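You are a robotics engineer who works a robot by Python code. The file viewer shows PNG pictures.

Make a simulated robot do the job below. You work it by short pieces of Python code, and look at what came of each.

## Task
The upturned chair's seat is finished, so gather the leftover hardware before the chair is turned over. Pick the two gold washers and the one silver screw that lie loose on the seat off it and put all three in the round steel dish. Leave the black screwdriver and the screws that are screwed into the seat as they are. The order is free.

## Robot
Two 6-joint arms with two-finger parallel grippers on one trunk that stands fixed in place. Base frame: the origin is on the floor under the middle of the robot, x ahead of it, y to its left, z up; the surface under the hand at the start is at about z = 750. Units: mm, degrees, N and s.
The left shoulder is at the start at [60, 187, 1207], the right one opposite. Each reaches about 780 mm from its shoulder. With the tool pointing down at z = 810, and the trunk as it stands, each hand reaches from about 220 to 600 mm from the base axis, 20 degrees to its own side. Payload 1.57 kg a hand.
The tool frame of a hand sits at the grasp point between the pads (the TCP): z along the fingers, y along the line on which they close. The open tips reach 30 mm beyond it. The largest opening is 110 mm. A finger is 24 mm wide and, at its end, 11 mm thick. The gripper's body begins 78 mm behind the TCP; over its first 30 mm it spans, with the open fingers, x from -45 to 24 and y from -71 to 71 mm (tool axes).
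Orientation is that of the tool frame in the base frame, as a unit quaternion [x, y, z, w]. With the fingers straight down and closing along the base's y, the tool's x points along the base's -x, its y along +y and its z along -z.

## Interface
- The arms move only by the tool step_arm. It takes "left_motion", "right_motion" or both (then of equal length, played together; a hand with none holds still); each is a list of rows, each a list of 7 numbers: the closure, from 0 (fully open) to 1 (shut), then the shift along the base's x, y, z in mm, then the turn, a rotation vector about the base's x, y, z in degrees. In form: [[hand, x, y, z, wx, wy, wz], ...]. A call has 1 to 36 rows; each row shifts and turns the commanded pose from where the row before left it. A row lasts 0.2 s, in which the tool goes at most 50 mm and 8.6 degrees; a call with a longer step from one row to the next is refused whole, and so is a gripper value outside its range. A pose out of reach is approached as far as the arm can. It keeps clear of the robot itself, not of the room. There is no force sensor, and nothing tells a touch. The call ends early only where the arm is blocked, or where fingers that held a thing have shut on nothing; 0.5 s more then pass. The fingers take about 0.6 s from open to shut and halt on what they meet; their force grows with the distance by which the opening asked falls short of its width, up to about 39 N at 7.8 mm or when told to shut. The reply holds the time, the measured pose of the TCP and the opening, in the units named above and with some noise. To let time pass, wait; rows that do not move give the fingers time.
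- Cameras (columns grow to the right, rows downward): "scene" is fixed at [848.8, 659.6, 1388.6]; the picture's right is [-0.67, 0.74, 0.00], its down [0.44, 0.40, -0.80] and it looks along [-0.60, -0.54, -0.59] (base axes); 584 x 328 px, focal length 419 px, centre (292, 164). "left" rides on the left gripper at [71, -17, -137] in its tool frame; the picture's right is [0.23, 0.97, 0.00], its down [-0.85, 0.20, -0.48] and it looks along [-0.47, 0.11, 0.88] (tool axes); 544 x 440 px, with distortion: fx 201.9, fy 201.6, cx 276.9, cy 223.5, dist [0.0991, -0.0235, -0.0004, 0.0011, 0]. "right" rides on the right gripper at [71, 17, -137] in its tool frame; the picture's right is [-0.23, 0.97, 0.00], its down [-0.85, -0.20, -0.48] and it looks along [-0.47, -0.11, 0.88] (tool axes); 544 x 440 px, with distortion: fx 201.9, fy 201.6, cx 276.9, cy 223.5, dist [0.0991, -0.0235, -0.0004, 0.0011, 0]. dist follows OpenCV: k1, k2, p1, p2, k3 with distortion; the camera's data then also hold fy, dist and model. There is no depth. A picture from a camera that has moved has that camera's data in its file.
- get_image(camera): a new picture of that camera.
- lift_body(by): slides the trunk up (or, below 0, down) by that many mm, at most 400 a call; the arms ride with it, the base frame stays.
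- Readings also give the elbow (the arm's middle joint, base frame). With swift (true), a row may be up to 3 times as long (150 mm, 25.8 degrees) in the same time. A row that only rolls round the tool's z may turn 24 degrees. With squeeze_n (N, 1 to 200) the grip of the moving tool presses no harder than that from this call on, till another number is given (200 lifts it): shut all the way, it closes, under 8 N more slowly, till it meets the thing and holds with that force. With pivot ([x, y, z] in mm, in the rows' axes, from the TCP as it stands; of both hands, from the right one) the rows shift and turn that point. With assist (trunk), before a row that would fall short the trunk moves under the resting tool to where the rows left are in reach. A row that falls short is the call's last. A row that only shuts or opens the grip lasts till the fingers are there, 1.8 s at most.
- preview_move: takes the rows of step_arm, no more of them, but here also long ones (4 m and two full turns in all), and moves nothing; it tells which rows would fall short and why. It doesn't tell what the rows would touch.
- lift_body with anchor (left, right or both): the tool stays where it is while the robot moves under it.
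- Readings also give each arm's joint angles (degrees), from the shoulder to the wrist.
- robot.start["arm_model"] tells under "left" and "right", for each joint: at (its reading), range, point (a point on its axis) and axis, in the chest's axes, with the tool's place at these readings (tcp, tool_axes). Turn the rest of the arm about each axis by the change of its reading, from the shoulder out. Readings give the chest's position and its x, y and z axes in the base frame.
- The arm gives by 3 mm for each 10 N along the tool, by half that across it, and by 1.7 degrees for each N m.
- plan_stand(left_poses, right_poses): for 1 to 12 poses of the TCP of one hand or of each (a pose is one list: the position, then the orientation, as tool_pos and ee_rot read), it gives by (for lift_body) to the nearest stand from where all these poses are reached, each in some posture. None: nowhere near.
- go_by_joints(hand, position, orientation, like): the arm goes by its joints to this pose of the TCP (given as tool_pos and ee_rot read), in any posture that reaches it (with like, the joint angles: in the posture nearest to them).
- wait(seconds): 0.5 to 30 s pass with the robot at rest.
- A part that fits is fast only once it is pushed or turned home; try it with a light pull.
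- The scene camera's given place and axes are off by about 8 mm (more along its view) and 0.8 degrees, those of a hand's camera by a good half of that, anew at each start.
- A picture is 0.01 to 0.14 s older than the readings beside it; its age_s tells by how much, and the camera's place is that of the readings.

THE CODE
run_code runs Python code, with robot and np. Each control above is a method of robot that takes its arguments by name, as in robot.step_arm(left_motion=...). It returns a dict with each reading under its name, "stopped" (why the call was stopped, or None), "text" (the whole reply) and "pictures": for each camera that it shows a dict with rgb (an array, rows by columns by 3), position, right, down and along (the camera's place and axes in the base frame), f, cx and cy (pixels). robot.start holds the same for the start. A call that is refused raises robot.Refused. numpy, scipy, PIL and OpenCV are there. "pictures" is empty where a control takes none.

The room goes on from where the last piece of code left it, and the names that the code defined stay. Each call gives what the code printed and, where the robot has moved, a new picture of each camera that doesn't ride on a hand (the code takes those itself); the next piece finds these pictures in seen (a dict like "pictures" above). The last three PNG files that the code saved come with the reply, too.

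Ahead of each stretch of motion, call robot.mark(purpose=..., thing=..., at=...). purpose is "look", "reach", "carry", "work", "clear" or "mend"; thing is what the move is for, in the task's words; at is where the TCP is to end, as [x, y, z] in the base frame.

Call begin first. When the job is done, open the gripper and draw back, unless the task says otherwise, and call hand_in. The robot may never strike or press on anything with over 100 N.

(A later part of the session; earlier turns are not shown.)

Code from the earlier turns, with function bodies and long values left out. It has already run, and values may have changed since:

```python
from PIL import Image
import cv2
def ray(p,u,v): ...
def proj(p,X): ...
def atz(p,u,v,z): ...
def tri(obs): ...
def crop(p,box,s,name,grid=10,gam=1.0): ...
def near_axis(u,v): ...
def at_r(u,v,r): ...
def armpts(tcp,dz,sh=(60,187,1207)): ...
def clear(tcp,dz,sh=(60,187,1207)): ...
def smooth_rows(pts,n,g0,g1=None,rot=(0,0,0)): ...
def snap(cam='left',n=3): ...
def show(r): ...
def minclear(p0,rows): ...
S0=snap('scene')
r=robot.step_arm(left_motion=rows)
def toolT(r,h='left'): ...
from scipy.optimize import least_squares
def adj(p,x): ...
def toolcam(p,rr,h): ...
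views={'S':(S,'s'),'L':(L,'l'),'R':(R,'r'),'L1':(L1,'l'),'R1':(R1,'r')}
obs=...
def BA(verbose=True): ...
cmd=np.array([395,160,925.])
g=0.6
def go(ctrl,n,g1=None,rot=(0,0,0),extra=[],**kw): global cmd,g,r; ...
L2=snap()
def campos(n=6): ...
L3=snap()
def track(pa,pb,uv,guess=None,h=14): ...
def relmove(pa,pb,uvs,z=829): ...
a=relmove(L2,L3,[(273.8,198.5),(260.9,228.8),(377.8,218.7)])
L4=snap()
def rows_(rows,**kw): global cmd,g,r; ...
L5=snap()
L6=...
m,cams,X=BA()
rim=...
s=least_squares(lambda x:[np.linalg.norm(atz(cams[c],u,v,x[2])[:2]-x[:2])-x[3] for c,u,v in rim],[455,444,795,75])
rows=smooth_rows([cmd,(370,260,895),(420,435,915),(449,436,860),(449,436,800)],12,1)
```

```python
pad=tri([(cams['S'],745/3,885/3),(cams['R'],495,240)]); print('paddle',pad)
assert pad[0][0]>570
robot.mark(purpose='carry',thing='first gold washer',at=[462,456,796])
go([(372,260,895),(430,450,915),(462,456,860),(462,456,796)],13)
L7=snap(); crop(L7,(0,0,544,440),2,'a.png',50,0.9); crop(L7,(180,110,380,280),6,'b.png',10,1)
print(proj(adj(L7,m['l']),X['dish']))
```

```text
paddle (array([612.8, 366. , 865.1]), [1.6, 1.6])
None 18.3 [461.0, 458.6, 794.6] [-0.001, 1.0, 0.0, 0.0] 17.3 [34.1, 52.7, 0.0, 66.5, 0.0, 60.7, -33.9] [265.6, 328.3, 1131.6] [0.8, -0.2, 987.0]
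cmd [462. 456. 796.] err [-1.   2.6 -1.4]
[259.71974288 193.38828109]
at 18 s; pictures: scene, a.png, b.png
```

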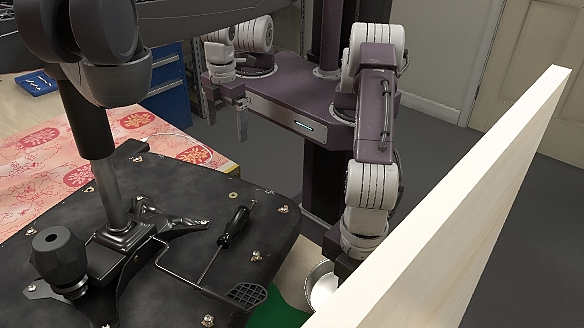

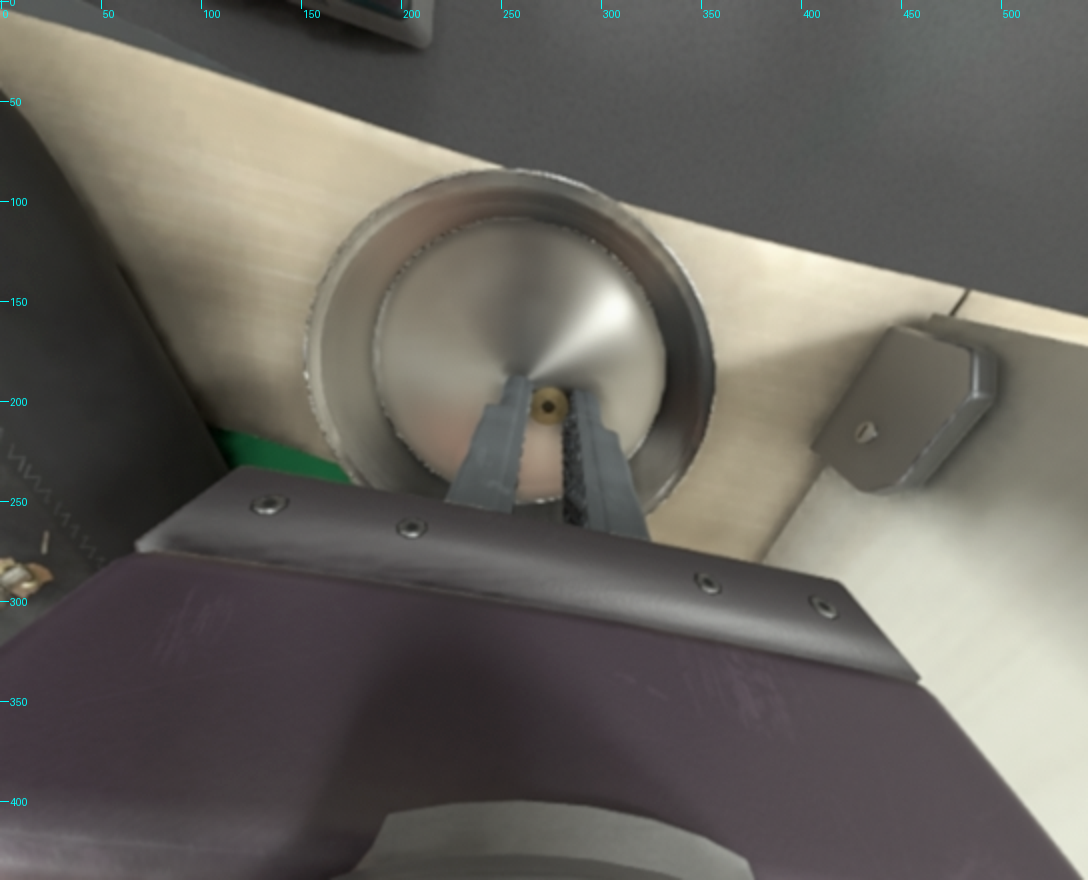

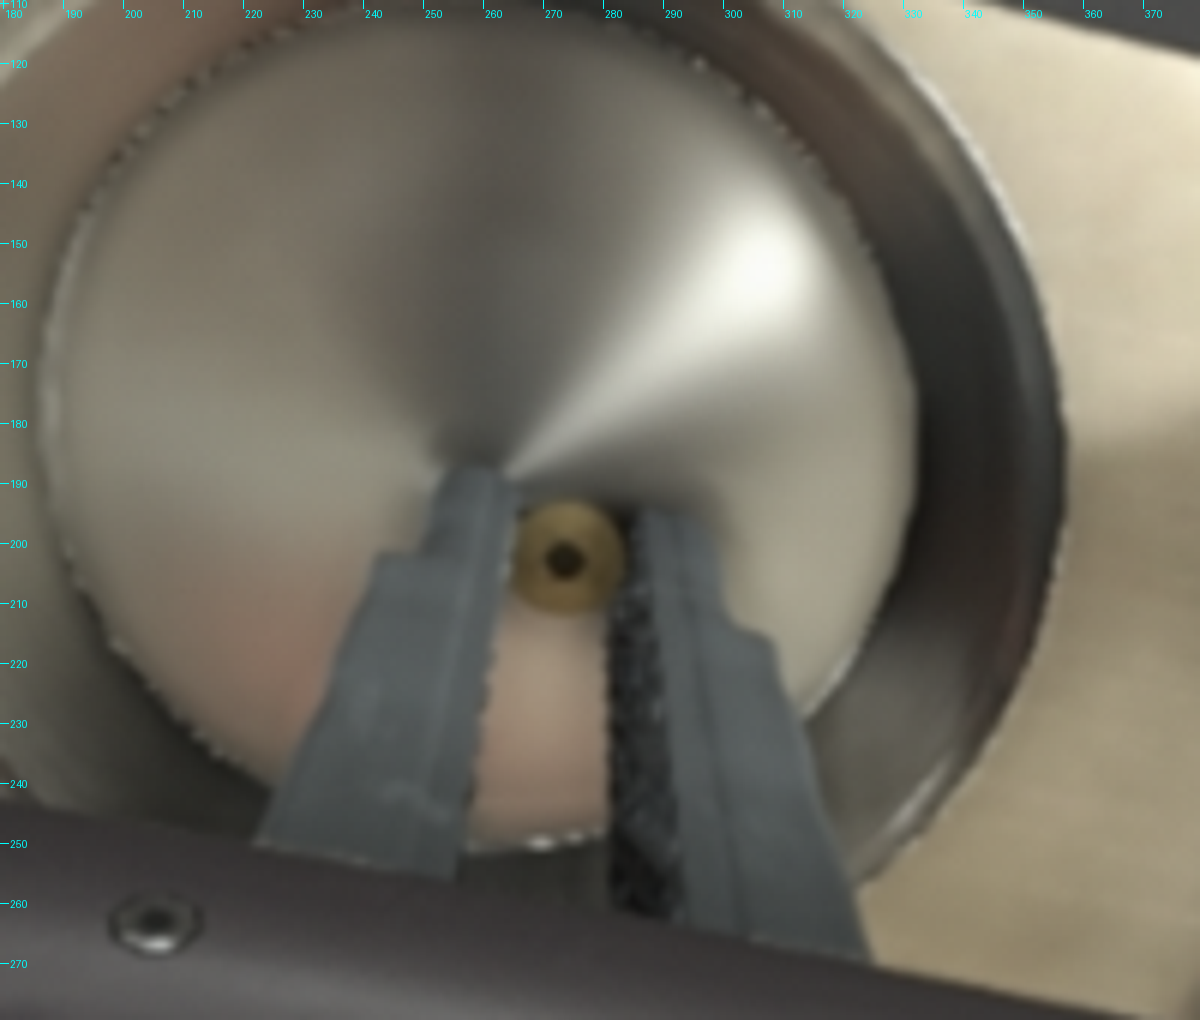

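```python
robot.mark(purpose='clear',thing='first gold washer',at=[462,456,796])
rows_([[0.69,0,0,0,0,0,0]])
L8=snap(); crop(L8,(180,110,380,280),5,'a.png',10,1)
robot.mark(purpose='reach',thing='second gold washer',at=[451,150,857])
ctrl=[(462,456,870),(440,470,915),(350,260,900),(410,140,895),(451,149.7,900),(451,149.7,868)]
rows=smooth_rows([cmd]+ctrl,15,g)
print(minclear(cmd,rows)); print((cmd+np.cumsum(np.array(rows)[:,1:4],0)).round()); t=robot.preview_move(left_motion=rows)['text']; print(t)
assert min(minclear(cmd,rows))>=76 and r['left_width']>30
go(ctrl,15)
L9=snap(); crop(L9,(200,150,400,270),7,'b.png',10,0.7)
print({k:proj(adj(L9,m['l']),X[k]).round(1) for k in ('w2','fixed','head')})
```

```text
None 19.3 [461.8, 458.6, 796.1] [-0.002, 1.0, 0.0, -0.001] 34.3 [34.1, 52.8, 0.0, 66.3, 0.0, 61.0, -34.0] [265.6, 328.3, 1131.6] [0.9, -0.1, 987.0]
cmd [462. 456. 796.] err [-0.2  2.6  0.1]
[158, 153, 144, 129, 113, 98, 85, 78, 79, 87, 95, 103, 108, 114, 121]
[[462. 456. 806.]
 [460. 456. 822.]
 [456. 452. 844.]
 [446. 437. 865.]
 [434. 411. 880.]
 [423. 378. 889.]
 [415. 342. 894.]
 [410. 304. 897.]
 [408. 267. 898.]
 [410. 231. 897.]
 [415. 199. 896.]
 [425. 173. 893.]
 [438. 156. 888.]
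 [449. 150. 878.]
 [451. 150. 868.]]
every row is in reach
None 22.8 [449.7, 150.3, 869.1] [-0.002, 1.0, 0.0, -0.001] 34.3 [-5.5, 27.9, 0.0, 95.6, 0.0, 56.5, 5.6] [222.2, 172.1, 1224.8] [0.9, -0.3, 986.6]
cmd [451.  149.7 868. ] err [-1.3  0.6  1.1]
{'w2': array([274.8, 200.8]), 'fixed': array([403.5, 187.2]), 'head': array([330.7, 204. ])}
at 23 s; pictures: scene, a.png, b.png
```

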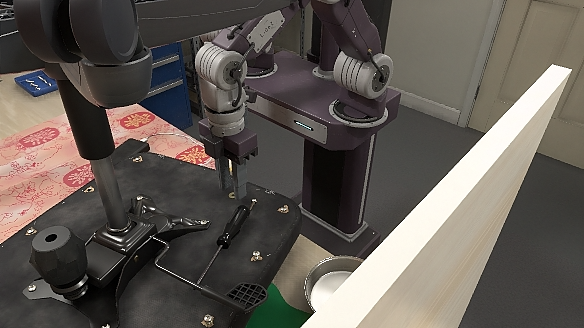

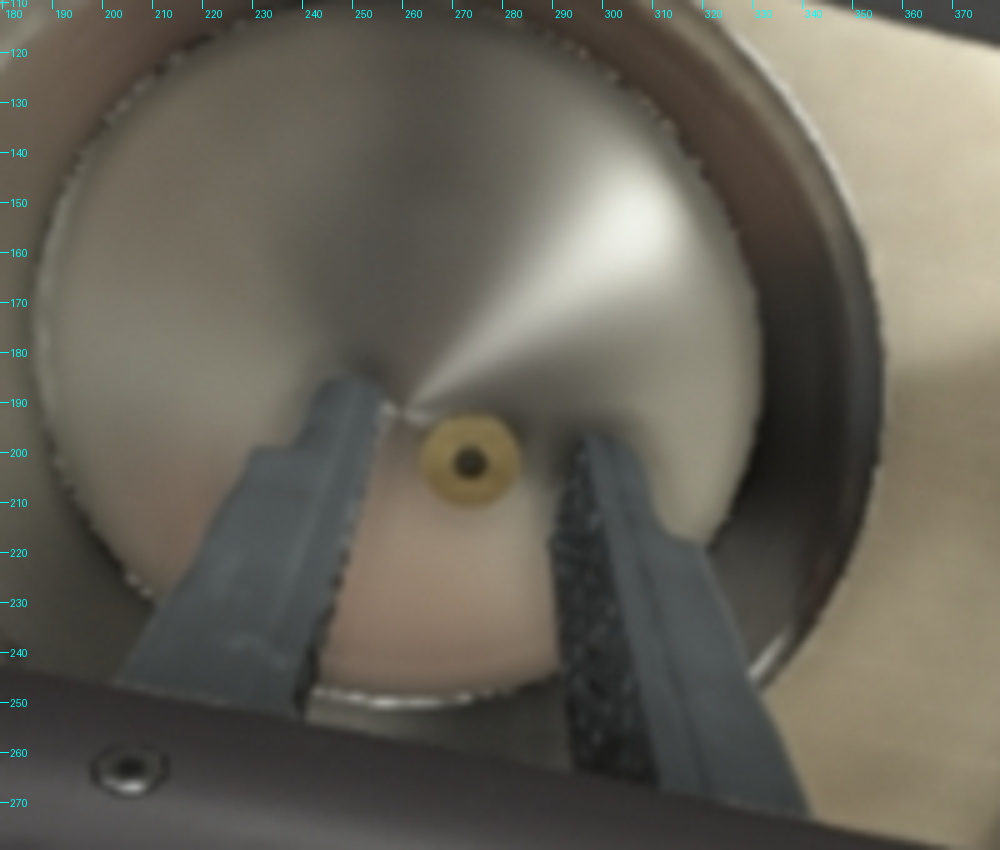

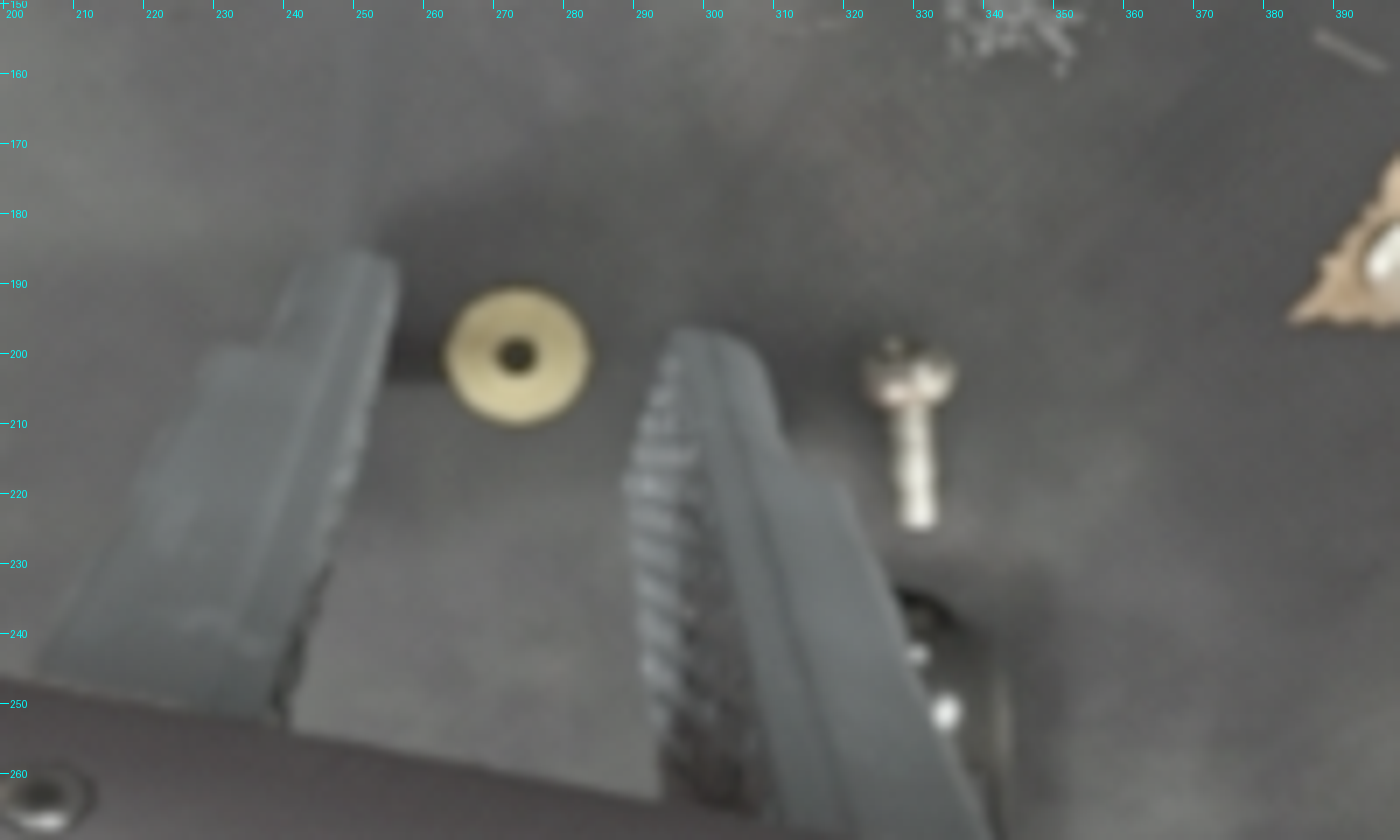

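```python
go([(451.3,149.7,857.2)],2)
L10=snap()
print(relmove(L9,L10,[(273.3,200.2),(329,210),(402,187)]))
rows_([[1,0,0,0,0,0,0]],squeeze_n=15)
L11=snap(); crop(L11,(200,150,400,270),6,'a.png',10,0.7)
if 14<r['left_width']<23:
    robot.mark(purpose='carry',thing='second gold washer',at=[436,450,796])
    go([(451.3,149.7,880),(438,160,888)],4)
    L12=snap(); crop(L12,(200,150,400,270),6,'b.png',10,0.7)
```

```text
None 23.5 [450.4, 148.9, 858.0] [-0.002, 1.0, 0.0, -0.001] 34.3 [-5.6, 29.0, 0.0, 96.3, 0.0, 54.7, 5.8] [230.7, 170.1, 1218.7] [0.9, -0.3, 986.6]
cmd [451.3 149.7 857.2] err [-0.9 -0.8  0.8]
(array([ 1.14, -0.58, -9.62]), array([ 0.03, -0.26, -0.04,  0.21,  0.  ,  0.04]), array([[273.99, 203.5 ],
       [332.47, 213.23],
       [409.77, 189.46]]))
None 25.3 [450.2, 149.0, 858.0] [-0.002, 1.0, 0.0, 0.0] 17.7 [-5.5, 28.9, 0.0, 96.5, 0.0, 54.5, 5.7] [230.7, 170.1, 1218.7] [0.7, -0.6, 986.5]
cmd [451.3 149.7 857.2] err [-1.1 -0.7  0.8]
None 27.0 [437.5, 161.2, 888.1] [-0.002, 1.0, 0.0, 0.0] 17.7 [-4.1, 23.9, 0.0, 97.7, 0.0, 58.4, 4.4] [204.5, 174.5, 1234.4] [0.9, -0.3, 986.5]
cmd [438. 160. 888.] err [-0.5  1.2  0.1]
at 27 s; pictures: scene, a.png, b.png
```

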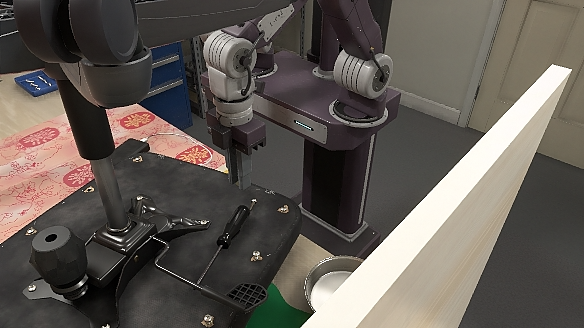

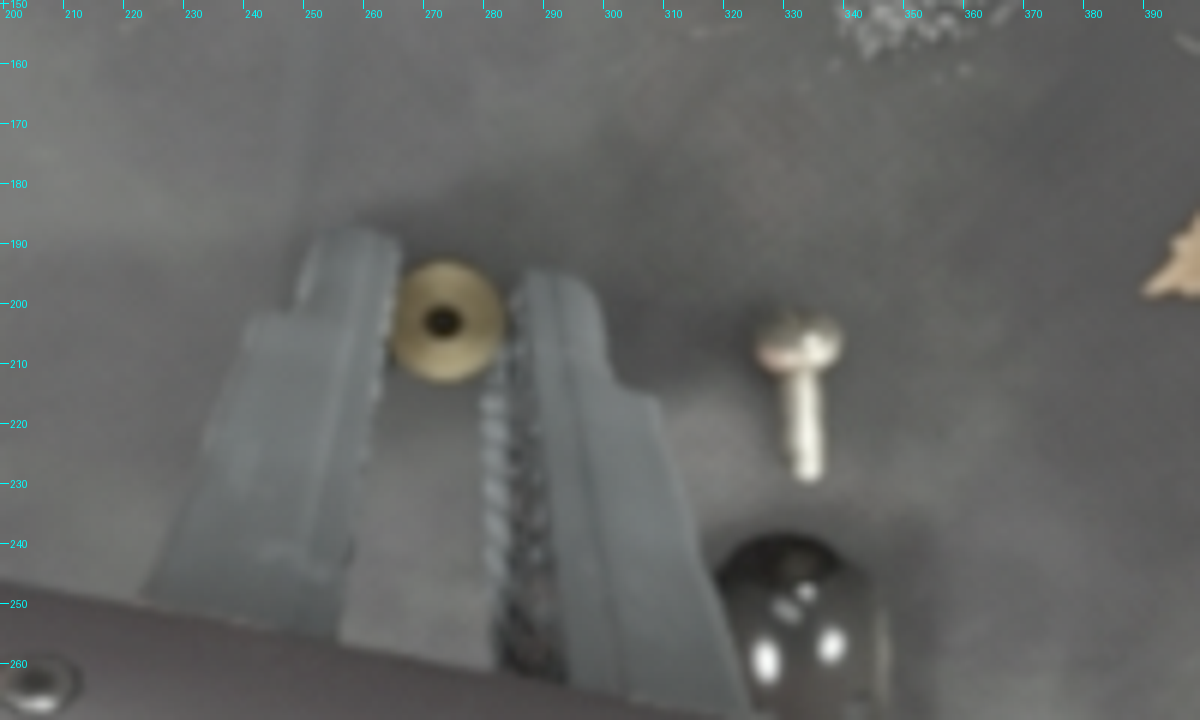

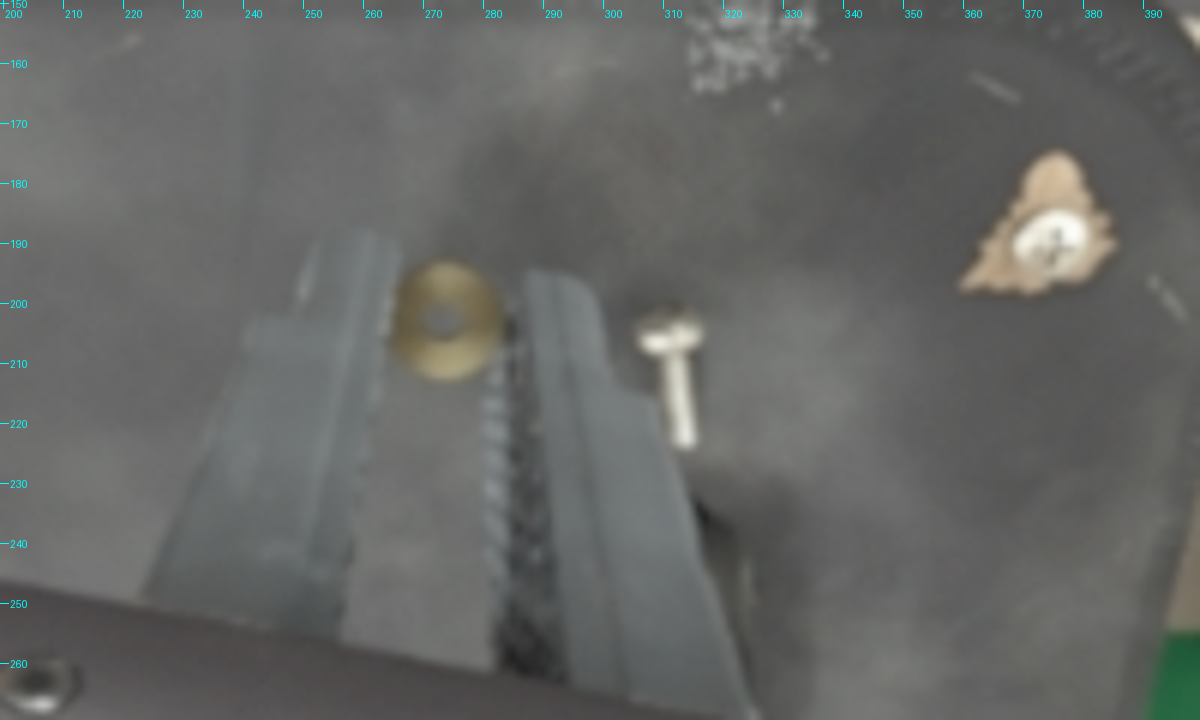

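```python
ctrl=[(385,200,892),(395,350,905),(434,452,912),(434,450,860),(434,450,796)]
rows=smooth_rows([cmd]+ctrl,14,g)
print(minclear(cmd,rows)); print((cmd+np.cumsum(np.array(rows)[:,1:4],0)).round().tolist())
assert min(minclear(cmd,rows))>=76
robot.mark(purpose='carry',thing='second gold washer',at=[434,450,796])
go(ctrl,14)
if r['stopped'] is None and r['left_width']>14:
    robot.mark(purpose='clear',thing='second gold washer',at=[434,450,796])
    rows_([[0.72,0,0,0,0,0,0]])
L13=snap(); crop(L13,(180,110,380,280),5,'a.png',10,1)
for p,h,t,e in [(L11,(332.7,207),(334.3,229),(330.5,238.3)),(L12,(311.3,205),(313.8,223.5),None),(L9,(329.5,203.3),(331,224.3),None)]:
    c=adj(p,m['l']); H=atz(c,*h,835); T=atz(c,*t,831.5); print(H.round(1),T.round(1),np.degrees(np.arctan2(*(T-H)[1::-1])))
    if e: print('handle end',atz(c,*e,839).round(1),atz(c,*e,843).round(1), 'head w',np.linalg.norm(atz(c,325.3,207.5,835)-atz(c,340,206.5,835)),[atz(c,u,v,843).round() for u,v in [(319,246),(343,246),(348,260)]])
```

```text
[106, 104, 98, 90, 82, 78, 84, 96, 112, 128, 141, 149, 153, 156]
[[431.0, 167.0, 889.0], [421.0, 181.0, 890.0], [413.0, 202.0, 892.0], [408.0, 230.0, 894.0], [405.0, 262.0, 896.0], [406.0, 298.0, 897.0], [409.0, 335.0, 897.0], [414.0, 371.0, 894.0], [421.0, 405.0, 886.0], [428.0, 432.0, 870.0], [432.0, 446.0, 845.0], [434.0, 449.0, 823.0], [434.0, 450.0, 806.0], [434.0, 450.0, 796.0]]
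None 30.8 [433.5, 450.4, 796.2] [-0.002, 1.0, -0.001, 0.0] 16.9 [35.3, 46.9, 0.0, 78.3, 0.2, 54.9, -35.2] [248.2, 320.8, 1159.1] [-0.4, 1.3, 986.2]
cmd [434. 450. 796.] err [-0.5  0.4  0.2]
None 31.6 [433.6, 450.5, 796.1] [-0.002, 1.0, -0.003, -0.001] 30.5 [35.3, 47.0, 0.0, 78.1, 0.2, 55.0, -35.2] [247.7, 322.2, 1157.3] [-0.4, 1.3, 986.2]
cmd [434. 450. 796.] err [-0.4  0.5  0.1]
[439.7 199.4 835. ] [461.6 210.2 831.5] 26.27732109411767
handle end [468.  207.1 839. ] [465.8 205.3 843. ] head w 12.335718515996929 [array([476., 198., 843.]), array([471., 219., 843.]), array([485., 229., 843.])]
[440.2 199.2 835. ] [461.6 209.6 831.5] 25.938450998539633
[439.6 197.8 835. ] [461.3 208.3 831.5] 25.777173489217425
at 32 s; pictures: scene, a.png
```

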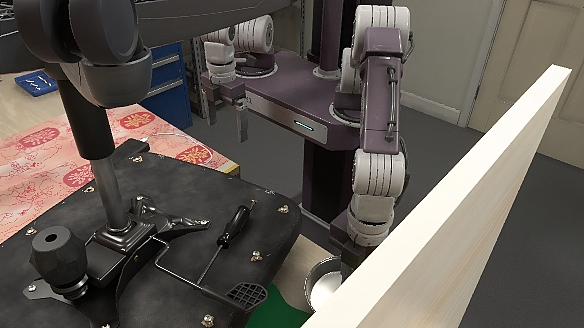

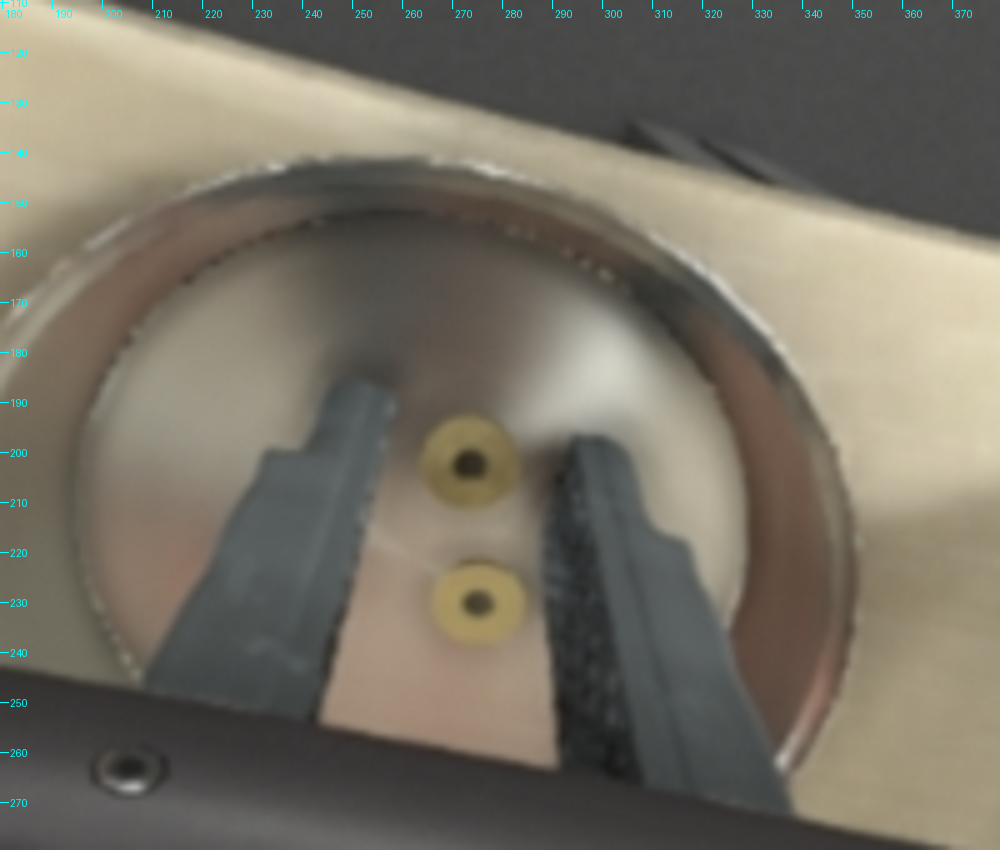

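```python
ctrl=[(434,450,870),(430,460,915),(370,300,900),(405,190,895),(442.5,200.3,900),(442.5,200.3,876)]
rows=smooth_rows([cmd]+ctrl,14,g,rot=(0,0,26))
print(minclear(cmd,rows)); print((cmd+np.cumsum(np.array(rows)[:,1:4],0)).round().tolist()); print(robot.preview_move(left_motion=rows)['text'])
assert min(minclear(cmd,rows))>=76
robot.mark(purpose='reach',thing='loose silver screw',at=[442.5,200.3,860.5])
go(ctrl,14,rot=(0,0,26))
L14=snap(); crop(L14,(200,150,400,270),7,'b.png',10,0.7)
c=adj(L14,m['l']); print({k:proj(c,X[k]).round(1) for k in ('tip','fixed','head')})
```

```text
[153, 150, 143, 131, 117, 101, 88, 79, 77, 81, 86, 91, 95, 100]
[[434.0, 450.0, 805.0], [434.0, 450.0, 821.0], [432.0, 447.0, 842.0], [427.0, 436.0, 864.0], [420.0, 412.0, 881.0], [414.0, 381.0, 891.0], [409.0, 348.0, 896.0], [407.0, 314.0, 898.0], [408.0, 281.0, 898.0], [412.0, 251.0, 897.0], [419.0, 226.0, 895.0], [429.0, 208.0, 892.0], [440.0, 200.0, 885.0], [442.0, 200.0, 876.0]]
every row is in reach
None 35.1 [440.8, 200.7, 875.6] [-0.227, 0.974, -0.002, -0.001] 30.5 [2.0, 25.5, 0.0, 98.0, 0.1, 56.5, 24.2] [212.4, 195.2, 1232.0] [0.3, 1.6, 986.4]
cmd [442.5 200.3 876. ] err [-1.7  0.4 -0.4]
{'tip': array([269.3, 216.6]), 'fixed': array([336.9, 209. ]), 'head': array([274.5, 196.6])}
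at 35 s; pictures: scene, b.png
```

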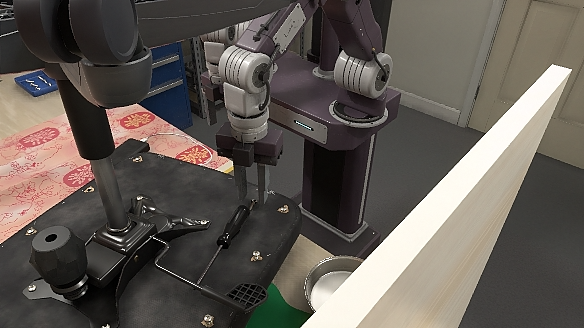

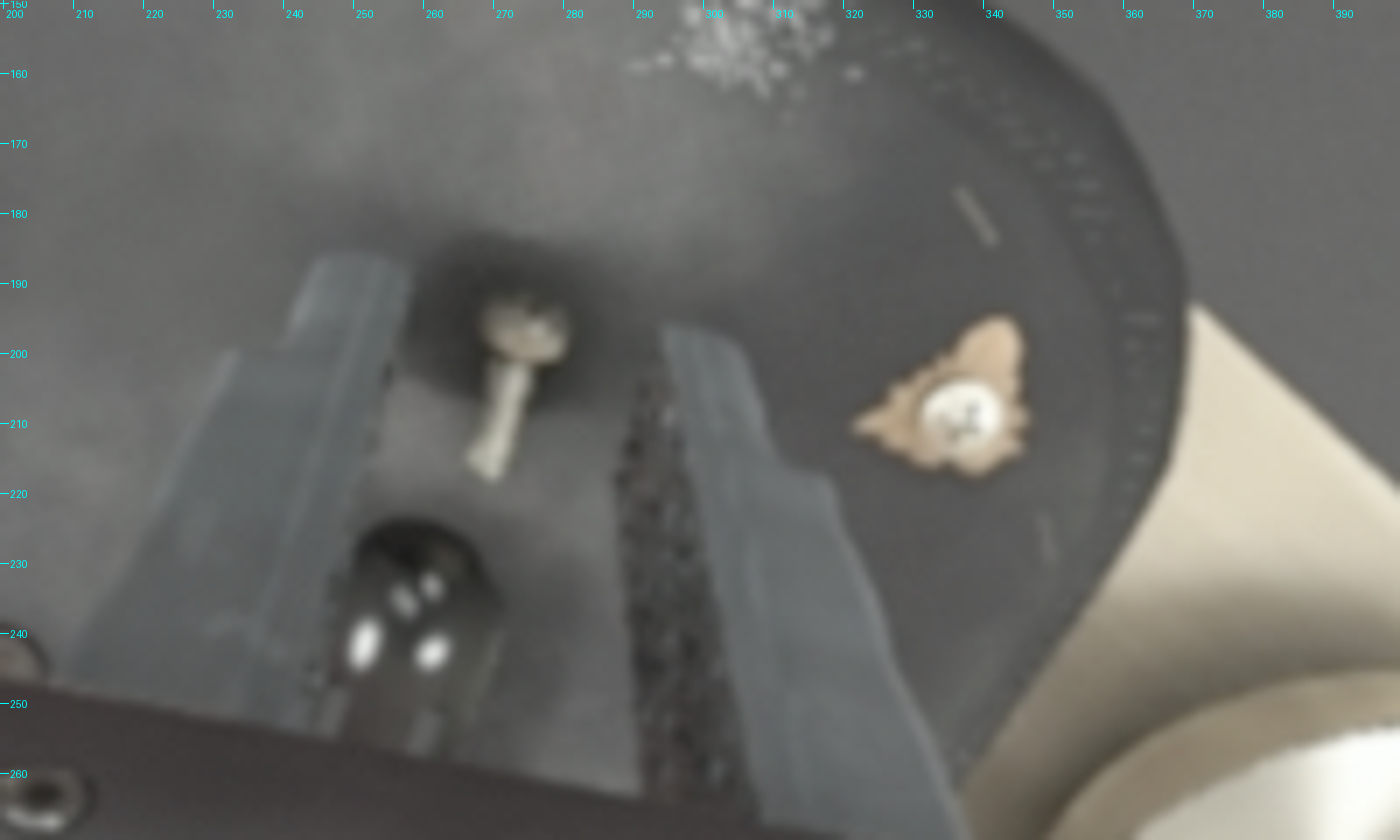

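```python
go([(442.5,200.3,860)],3)
rows_([[1,0,0,0,0,0,0]],squeeze_n=15)
L15=snap(); crop(L15,(200,150,400,270),6,'a.png',10,0.7)
if 3<r['left_width']<16:
    robot.mark(purpose='carry',thing='loose silver screw',at=[448,420,797])
    go([(442,200,882),(428,208,890)],4)
    L16=snap(); crop(L16,(200,150,400,270),6,'b.png',10,0.7)
```

```text
None 36.8 [440.9, 202.3, 859.9] [-0.227, 0.974, -0.002, 0.0] 30.5 [2.2, 27.0, 0.0, 99.6, 0.1, 53.4, 24.0] [222.0, 195.7, 1227.8] [0.4, 1.5, 986.4]
cmd [442.5 200.3 860. ] err [-1.6  2.  -0.1]
None 38.2 [441.4, 201.9, 861.2] [-0.227, 0.974, -0.002, -0.002] 10.8 [2.2, 27.0, 0.0, 99.4, 0.2, 53.7, 23.8] [220.9, 193.0, 1225.9] [0.4, 1.5, 986.4]
cmd [442.5 200.3 860. ] err [-1.1  1.6  1.2]
None 39.4 [428.0, 208.8, 889.1] [-0.227, 0.974, -0.002, -0.002] 10.8 [3.4, 22.0, 0.0, 100.3, 0.2, 57.8, 22.6] [197.2, 196.4, 1239.0] [0.2, 1.6, 986.4]
cmd [428. 208. 890.] err [ 0.   0.8 -0.9]
at 39 s; pictures: scene, a.png, b.png
```

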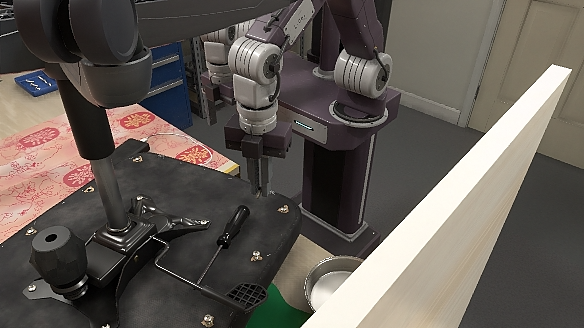

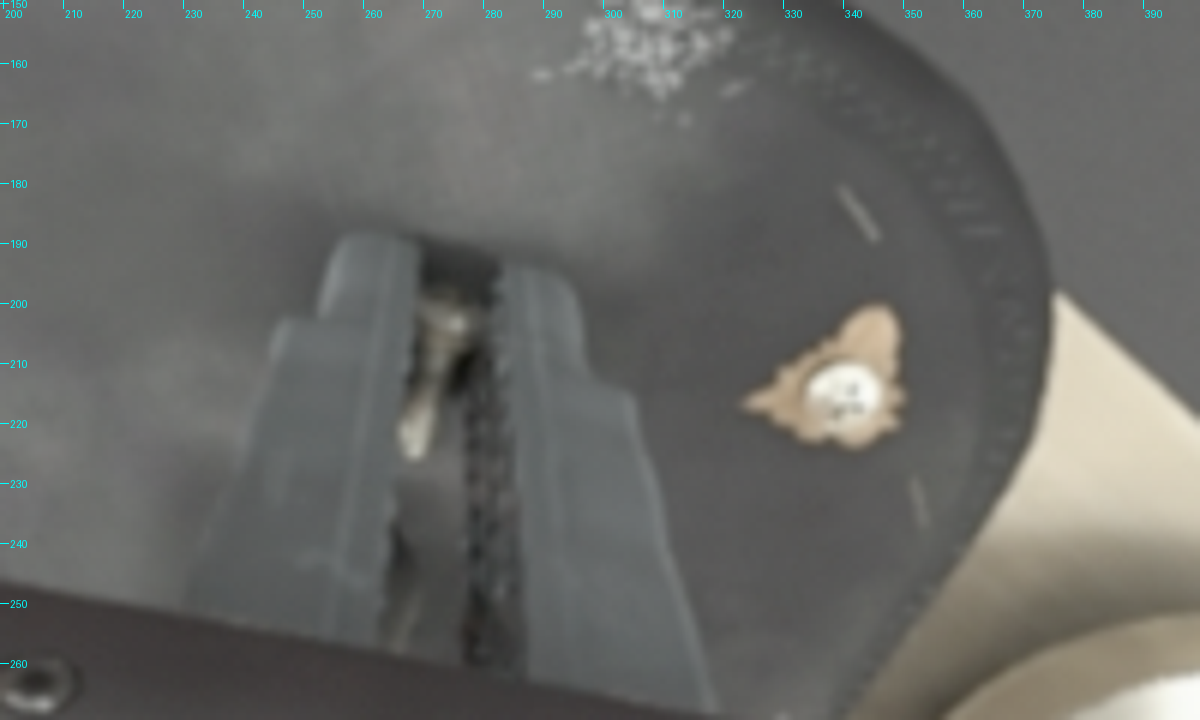

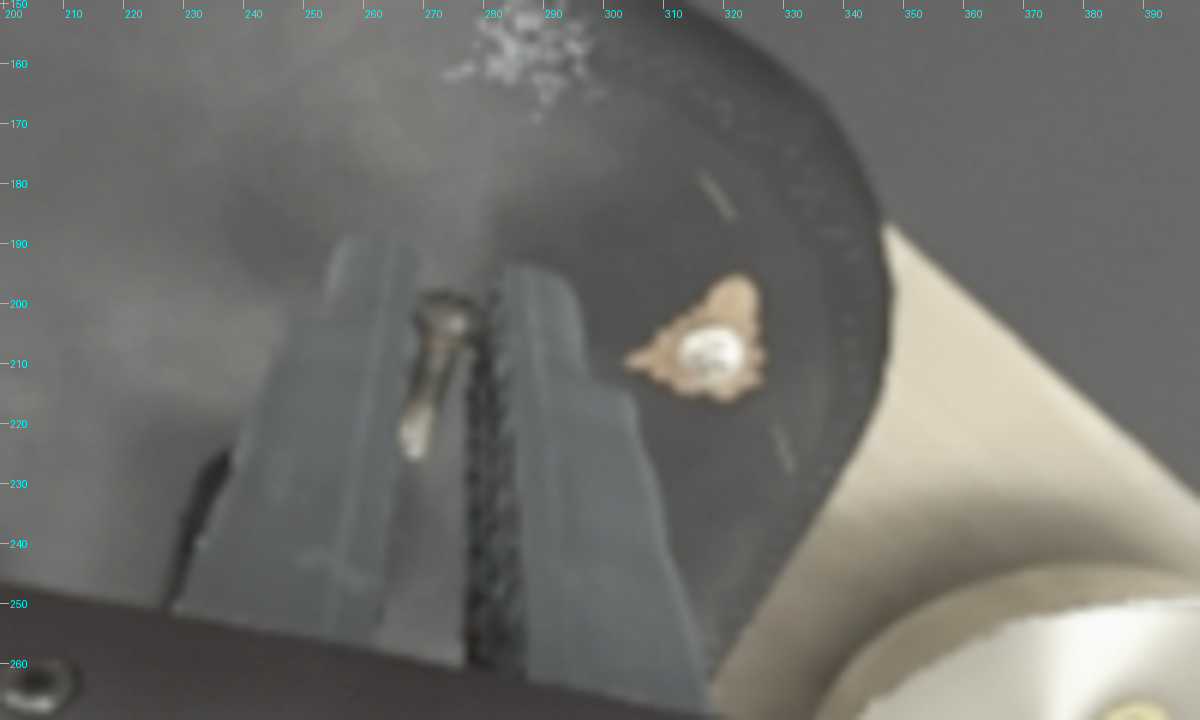

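```python
pe=[atz(cams['S'],u/3,v/3,860).round() for u,v in [(715,850),(770,847),(803,875),(740,935)]]; print(pe)
assert min(p[0] for p in pe)>555
ctrl=[(395,240,893),(400,340,905),(452,422,912),(452,420,860),(452,420,796)]
rows=smooth_rows([cmd]+ctrl,12,g)
print(minclear(cmd,rows)); print((cmd+np.cumsum(np.array(rows)[:,1:4],0)).round().tolist())
assert min(minclear(cmd,rows))>=76
robot.mark(purpose='carry',thing='loose silver screw',at=[452,420,796])
go(ctrl,12)
if r['stopped'] is None and r['left_width']>4:
    robot.mark(purpose='clear',thing='loose silver screw',at=[452,420,796])
    rows_([[0.75,0,0,0,0,0,0]])
L17=snap(); crop(L17,(180,110,400,290),5,'a.png',10,1)
```

```text
[array([605., 338., 860.]), array([585., 357., 860.]), array([586., 382., 860.]), array([630., 383., 860.])]
[92, 89, 83, 77, 77, 84, 97, 112, 126, 135, 140, 143]
[[422.0, 216.0, 891.0], [415.0, 231.0, 892.0], [411.0, 254.0, 895.0], [410.0, 283.0, 897.0], [414.0, 315.0, 898.0], [422.0, 348.0, 896.0], [433.0, 380.0, 889.0], [444.0, 405.0, 871.0], [450.0, 417.0, 846.0], [452.0, 420.0, 823.0], [452.0, 420.0, 806.0], [452.0, 420.0, 796.0]]
None 42.3 [451.3, 421.6, 796.6] [-0.226, 0.974, -0.002, -0.002] 10.8 [31.0, 47.0, 0.0, 78.0, 0.0, 55.2, -4.8] [257.4, 306.7, 1156.7] [0.5, 2.1, 986.4]
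cmd [452. 420. 796.] err [-0.7  1.6  0.6]
None 42.8 [451.1, 421.4, 796.5] [-0.227, 0.974, 0.001, 0.001] 27.9 [30.9, 46.6, 0.0, 78.9, -0.1, 54.3, -4.7] [255.4, 309.2, 1159.5] [0.5, 2.1, 986.4]
cmd [452. 420. 796.] err [-0.9  1.4  0.5]
at 43 s; pictures: scene, a.png
```

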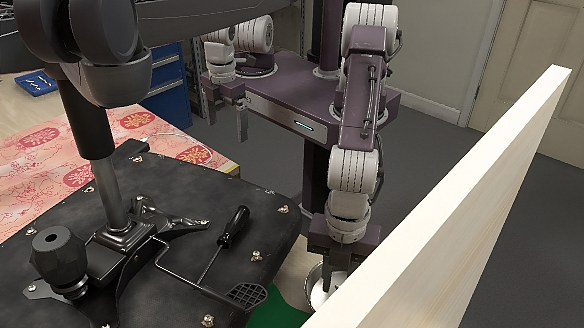

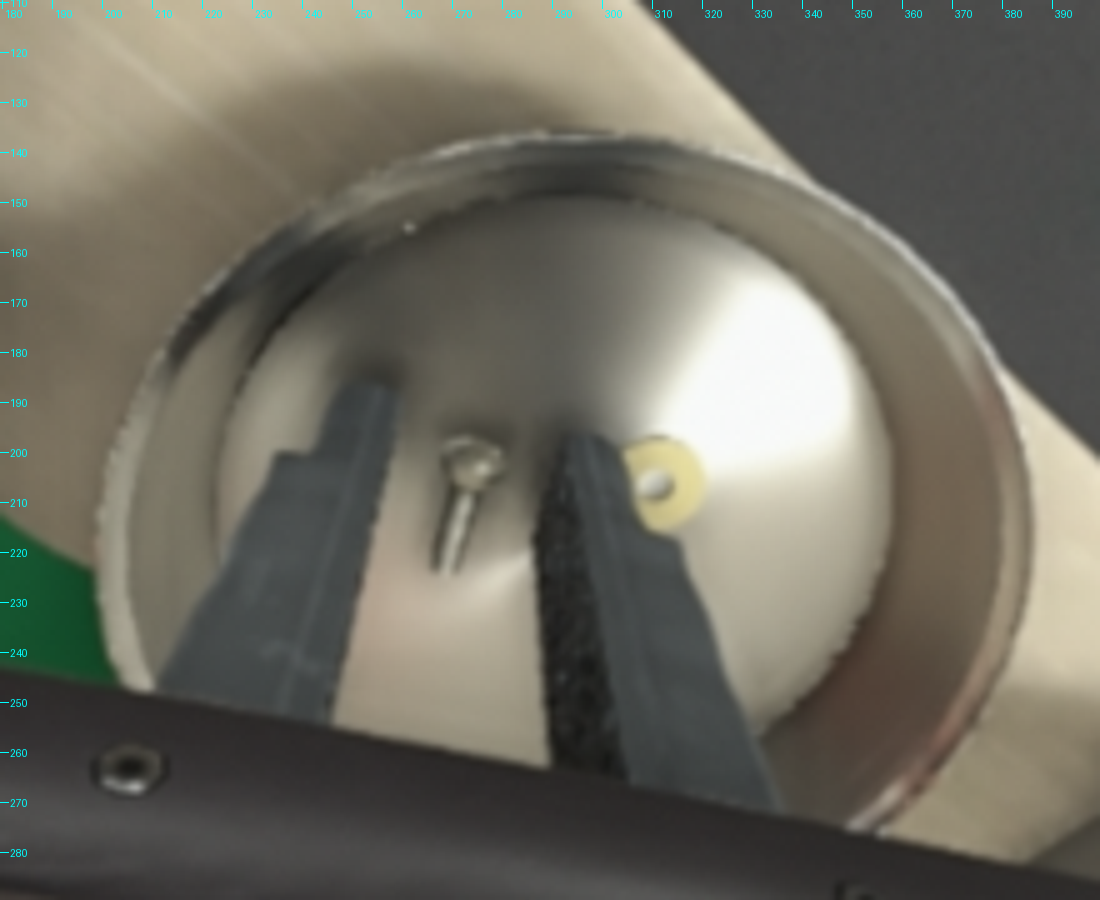

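```python
ctrl=[(452,420,880),(430,415,925),(370,405,930)]
rows=smooth_rows([cmd]+ctrl,8,g)
for i,gg in enumerate([.75,.75,.75,.6,.4,.2,0,0]): rows[i][0]=gg
print(minclear(cmd,rows)); print((cmd+np.cumsum(np.array(rows)[:,1:4],0)).round().tolist()); print(robot.preview_move(left_motion=rows)['text'])
assert min(minclear(cmd,rows))>=76
robot.mark(purpose='clear',thing='round steel dish',at=[370,405,930])
rows_(rows)
L18=snap(); S18=snap('scene')
crop(L18,(0,0,544,440),2,'a.png',50,0.9); crop(L18,(200,150,360,280),7,'b.png',10,1)
Image.fromarray(np.hstack([S0['rgb'][140:328,110:380],S18['rgb'][140:328,110:380]])).resize((540*3,188*3),Image.BICUBIC).save('c.png')
print(proj(adj(L18,m['l']),X['dish']))
```

```text
[140, 133, 125, 114, 107, 107, 111, 114]
[[452.0, 420.0, 807.0], [451.0, 420.0, 827.0], [447.0, 419.0, 853.0], [438.0, 417.0, 883.0], [421.0, 414.0, 908.0], [399.0, 410.0, 923.0], [380.0, 407.0, 929.0], [370.0, 405.0, 930.0]]
every row is in reach
None 44.8 [369.5, 405.9, 932.3] [-0.225, 0.974, -0.003, 0.001] 110.1 [35.4, 20.9, 0.0, 91.8, 0.3, 67.2, -9.5] [168.4, 264.6, 1238.3] [-0.0, 2.0, 986.4]
cmd [370. 405. 930.] err [-0.5  0.9  2.3]
[261.06756283 221.34342957]
at 45 s; pictures: scene, a.png, b.png, c.png
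```

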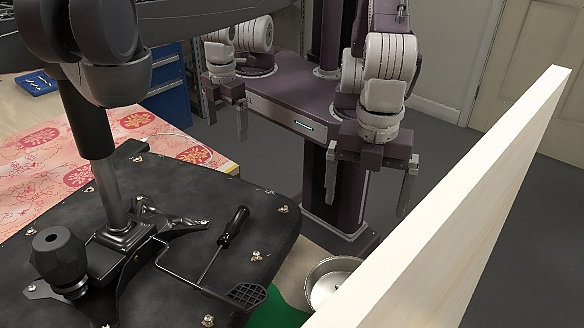

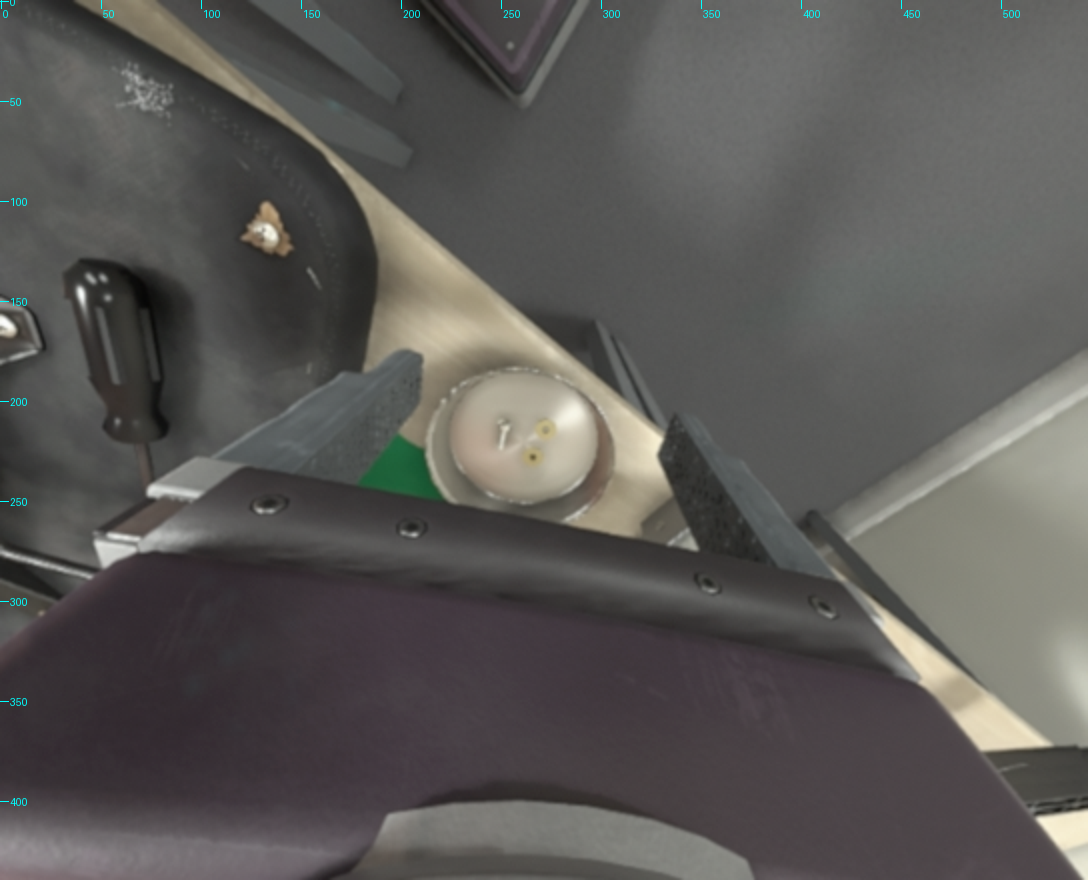

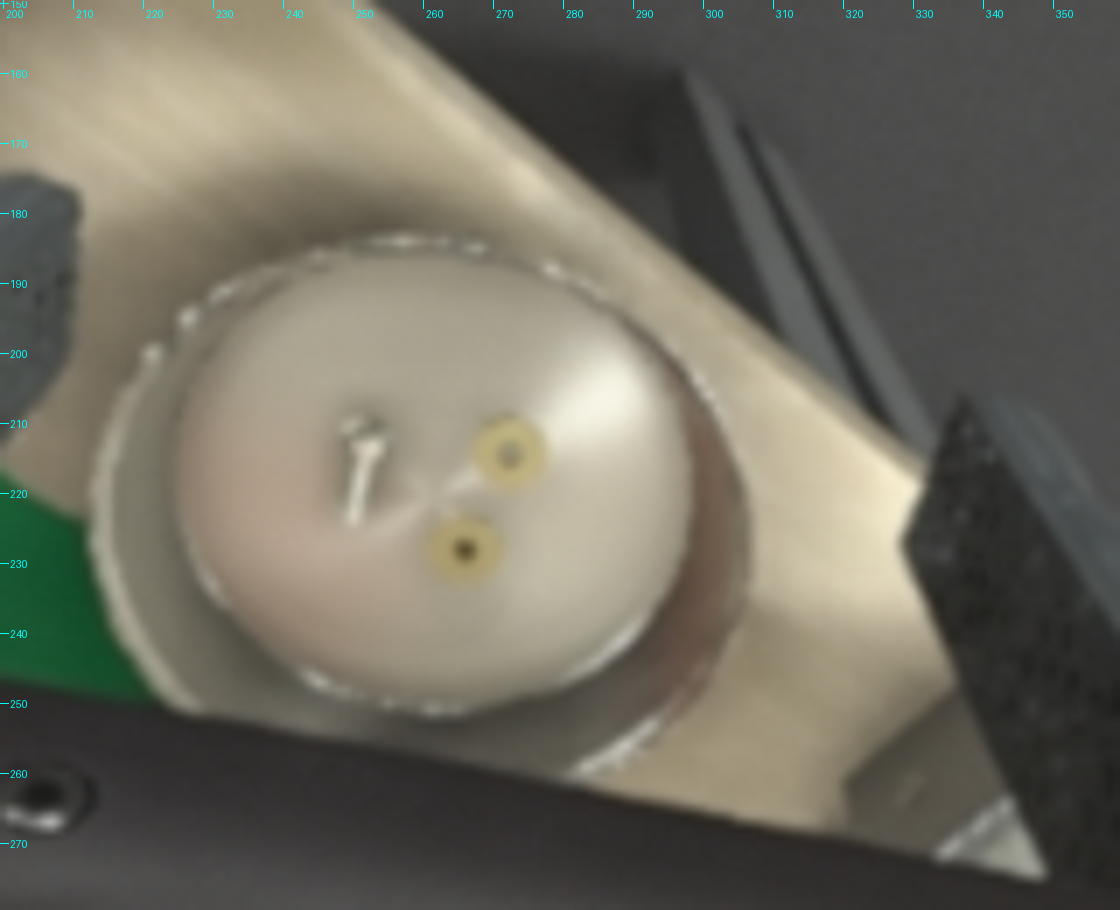

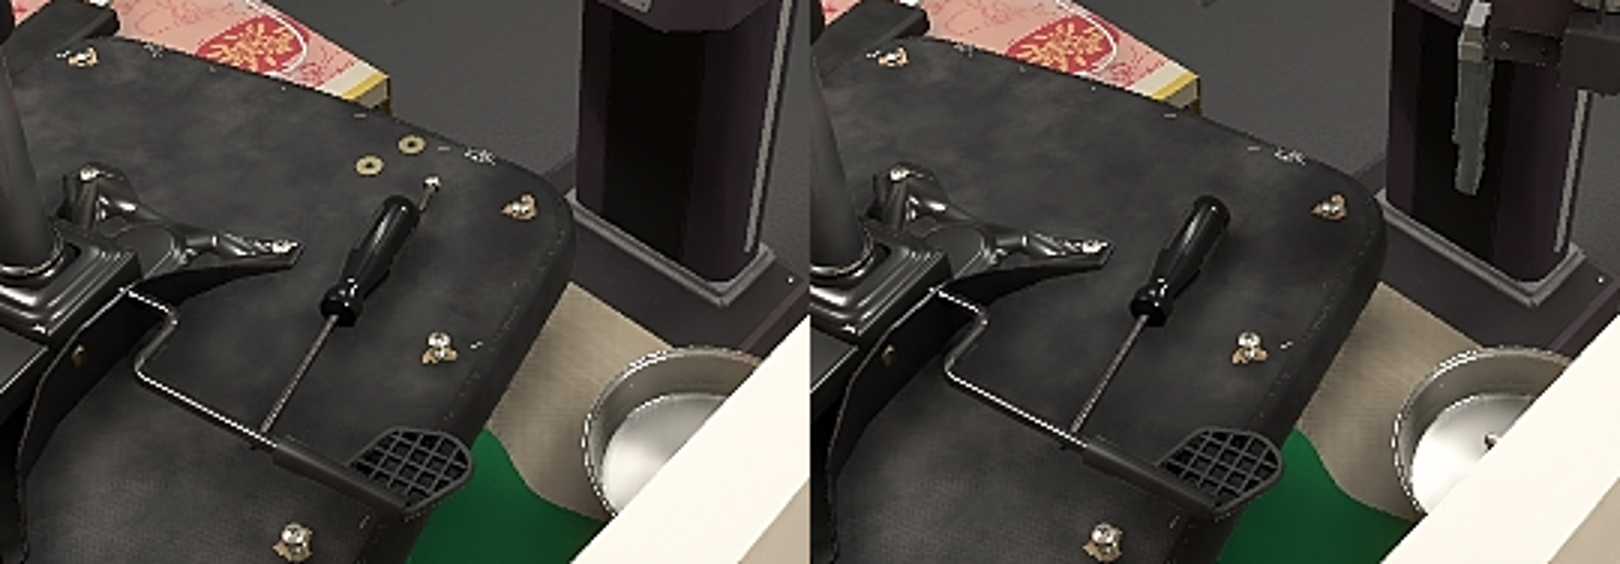

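Request:
hand_in()

```text
Handed in.
```

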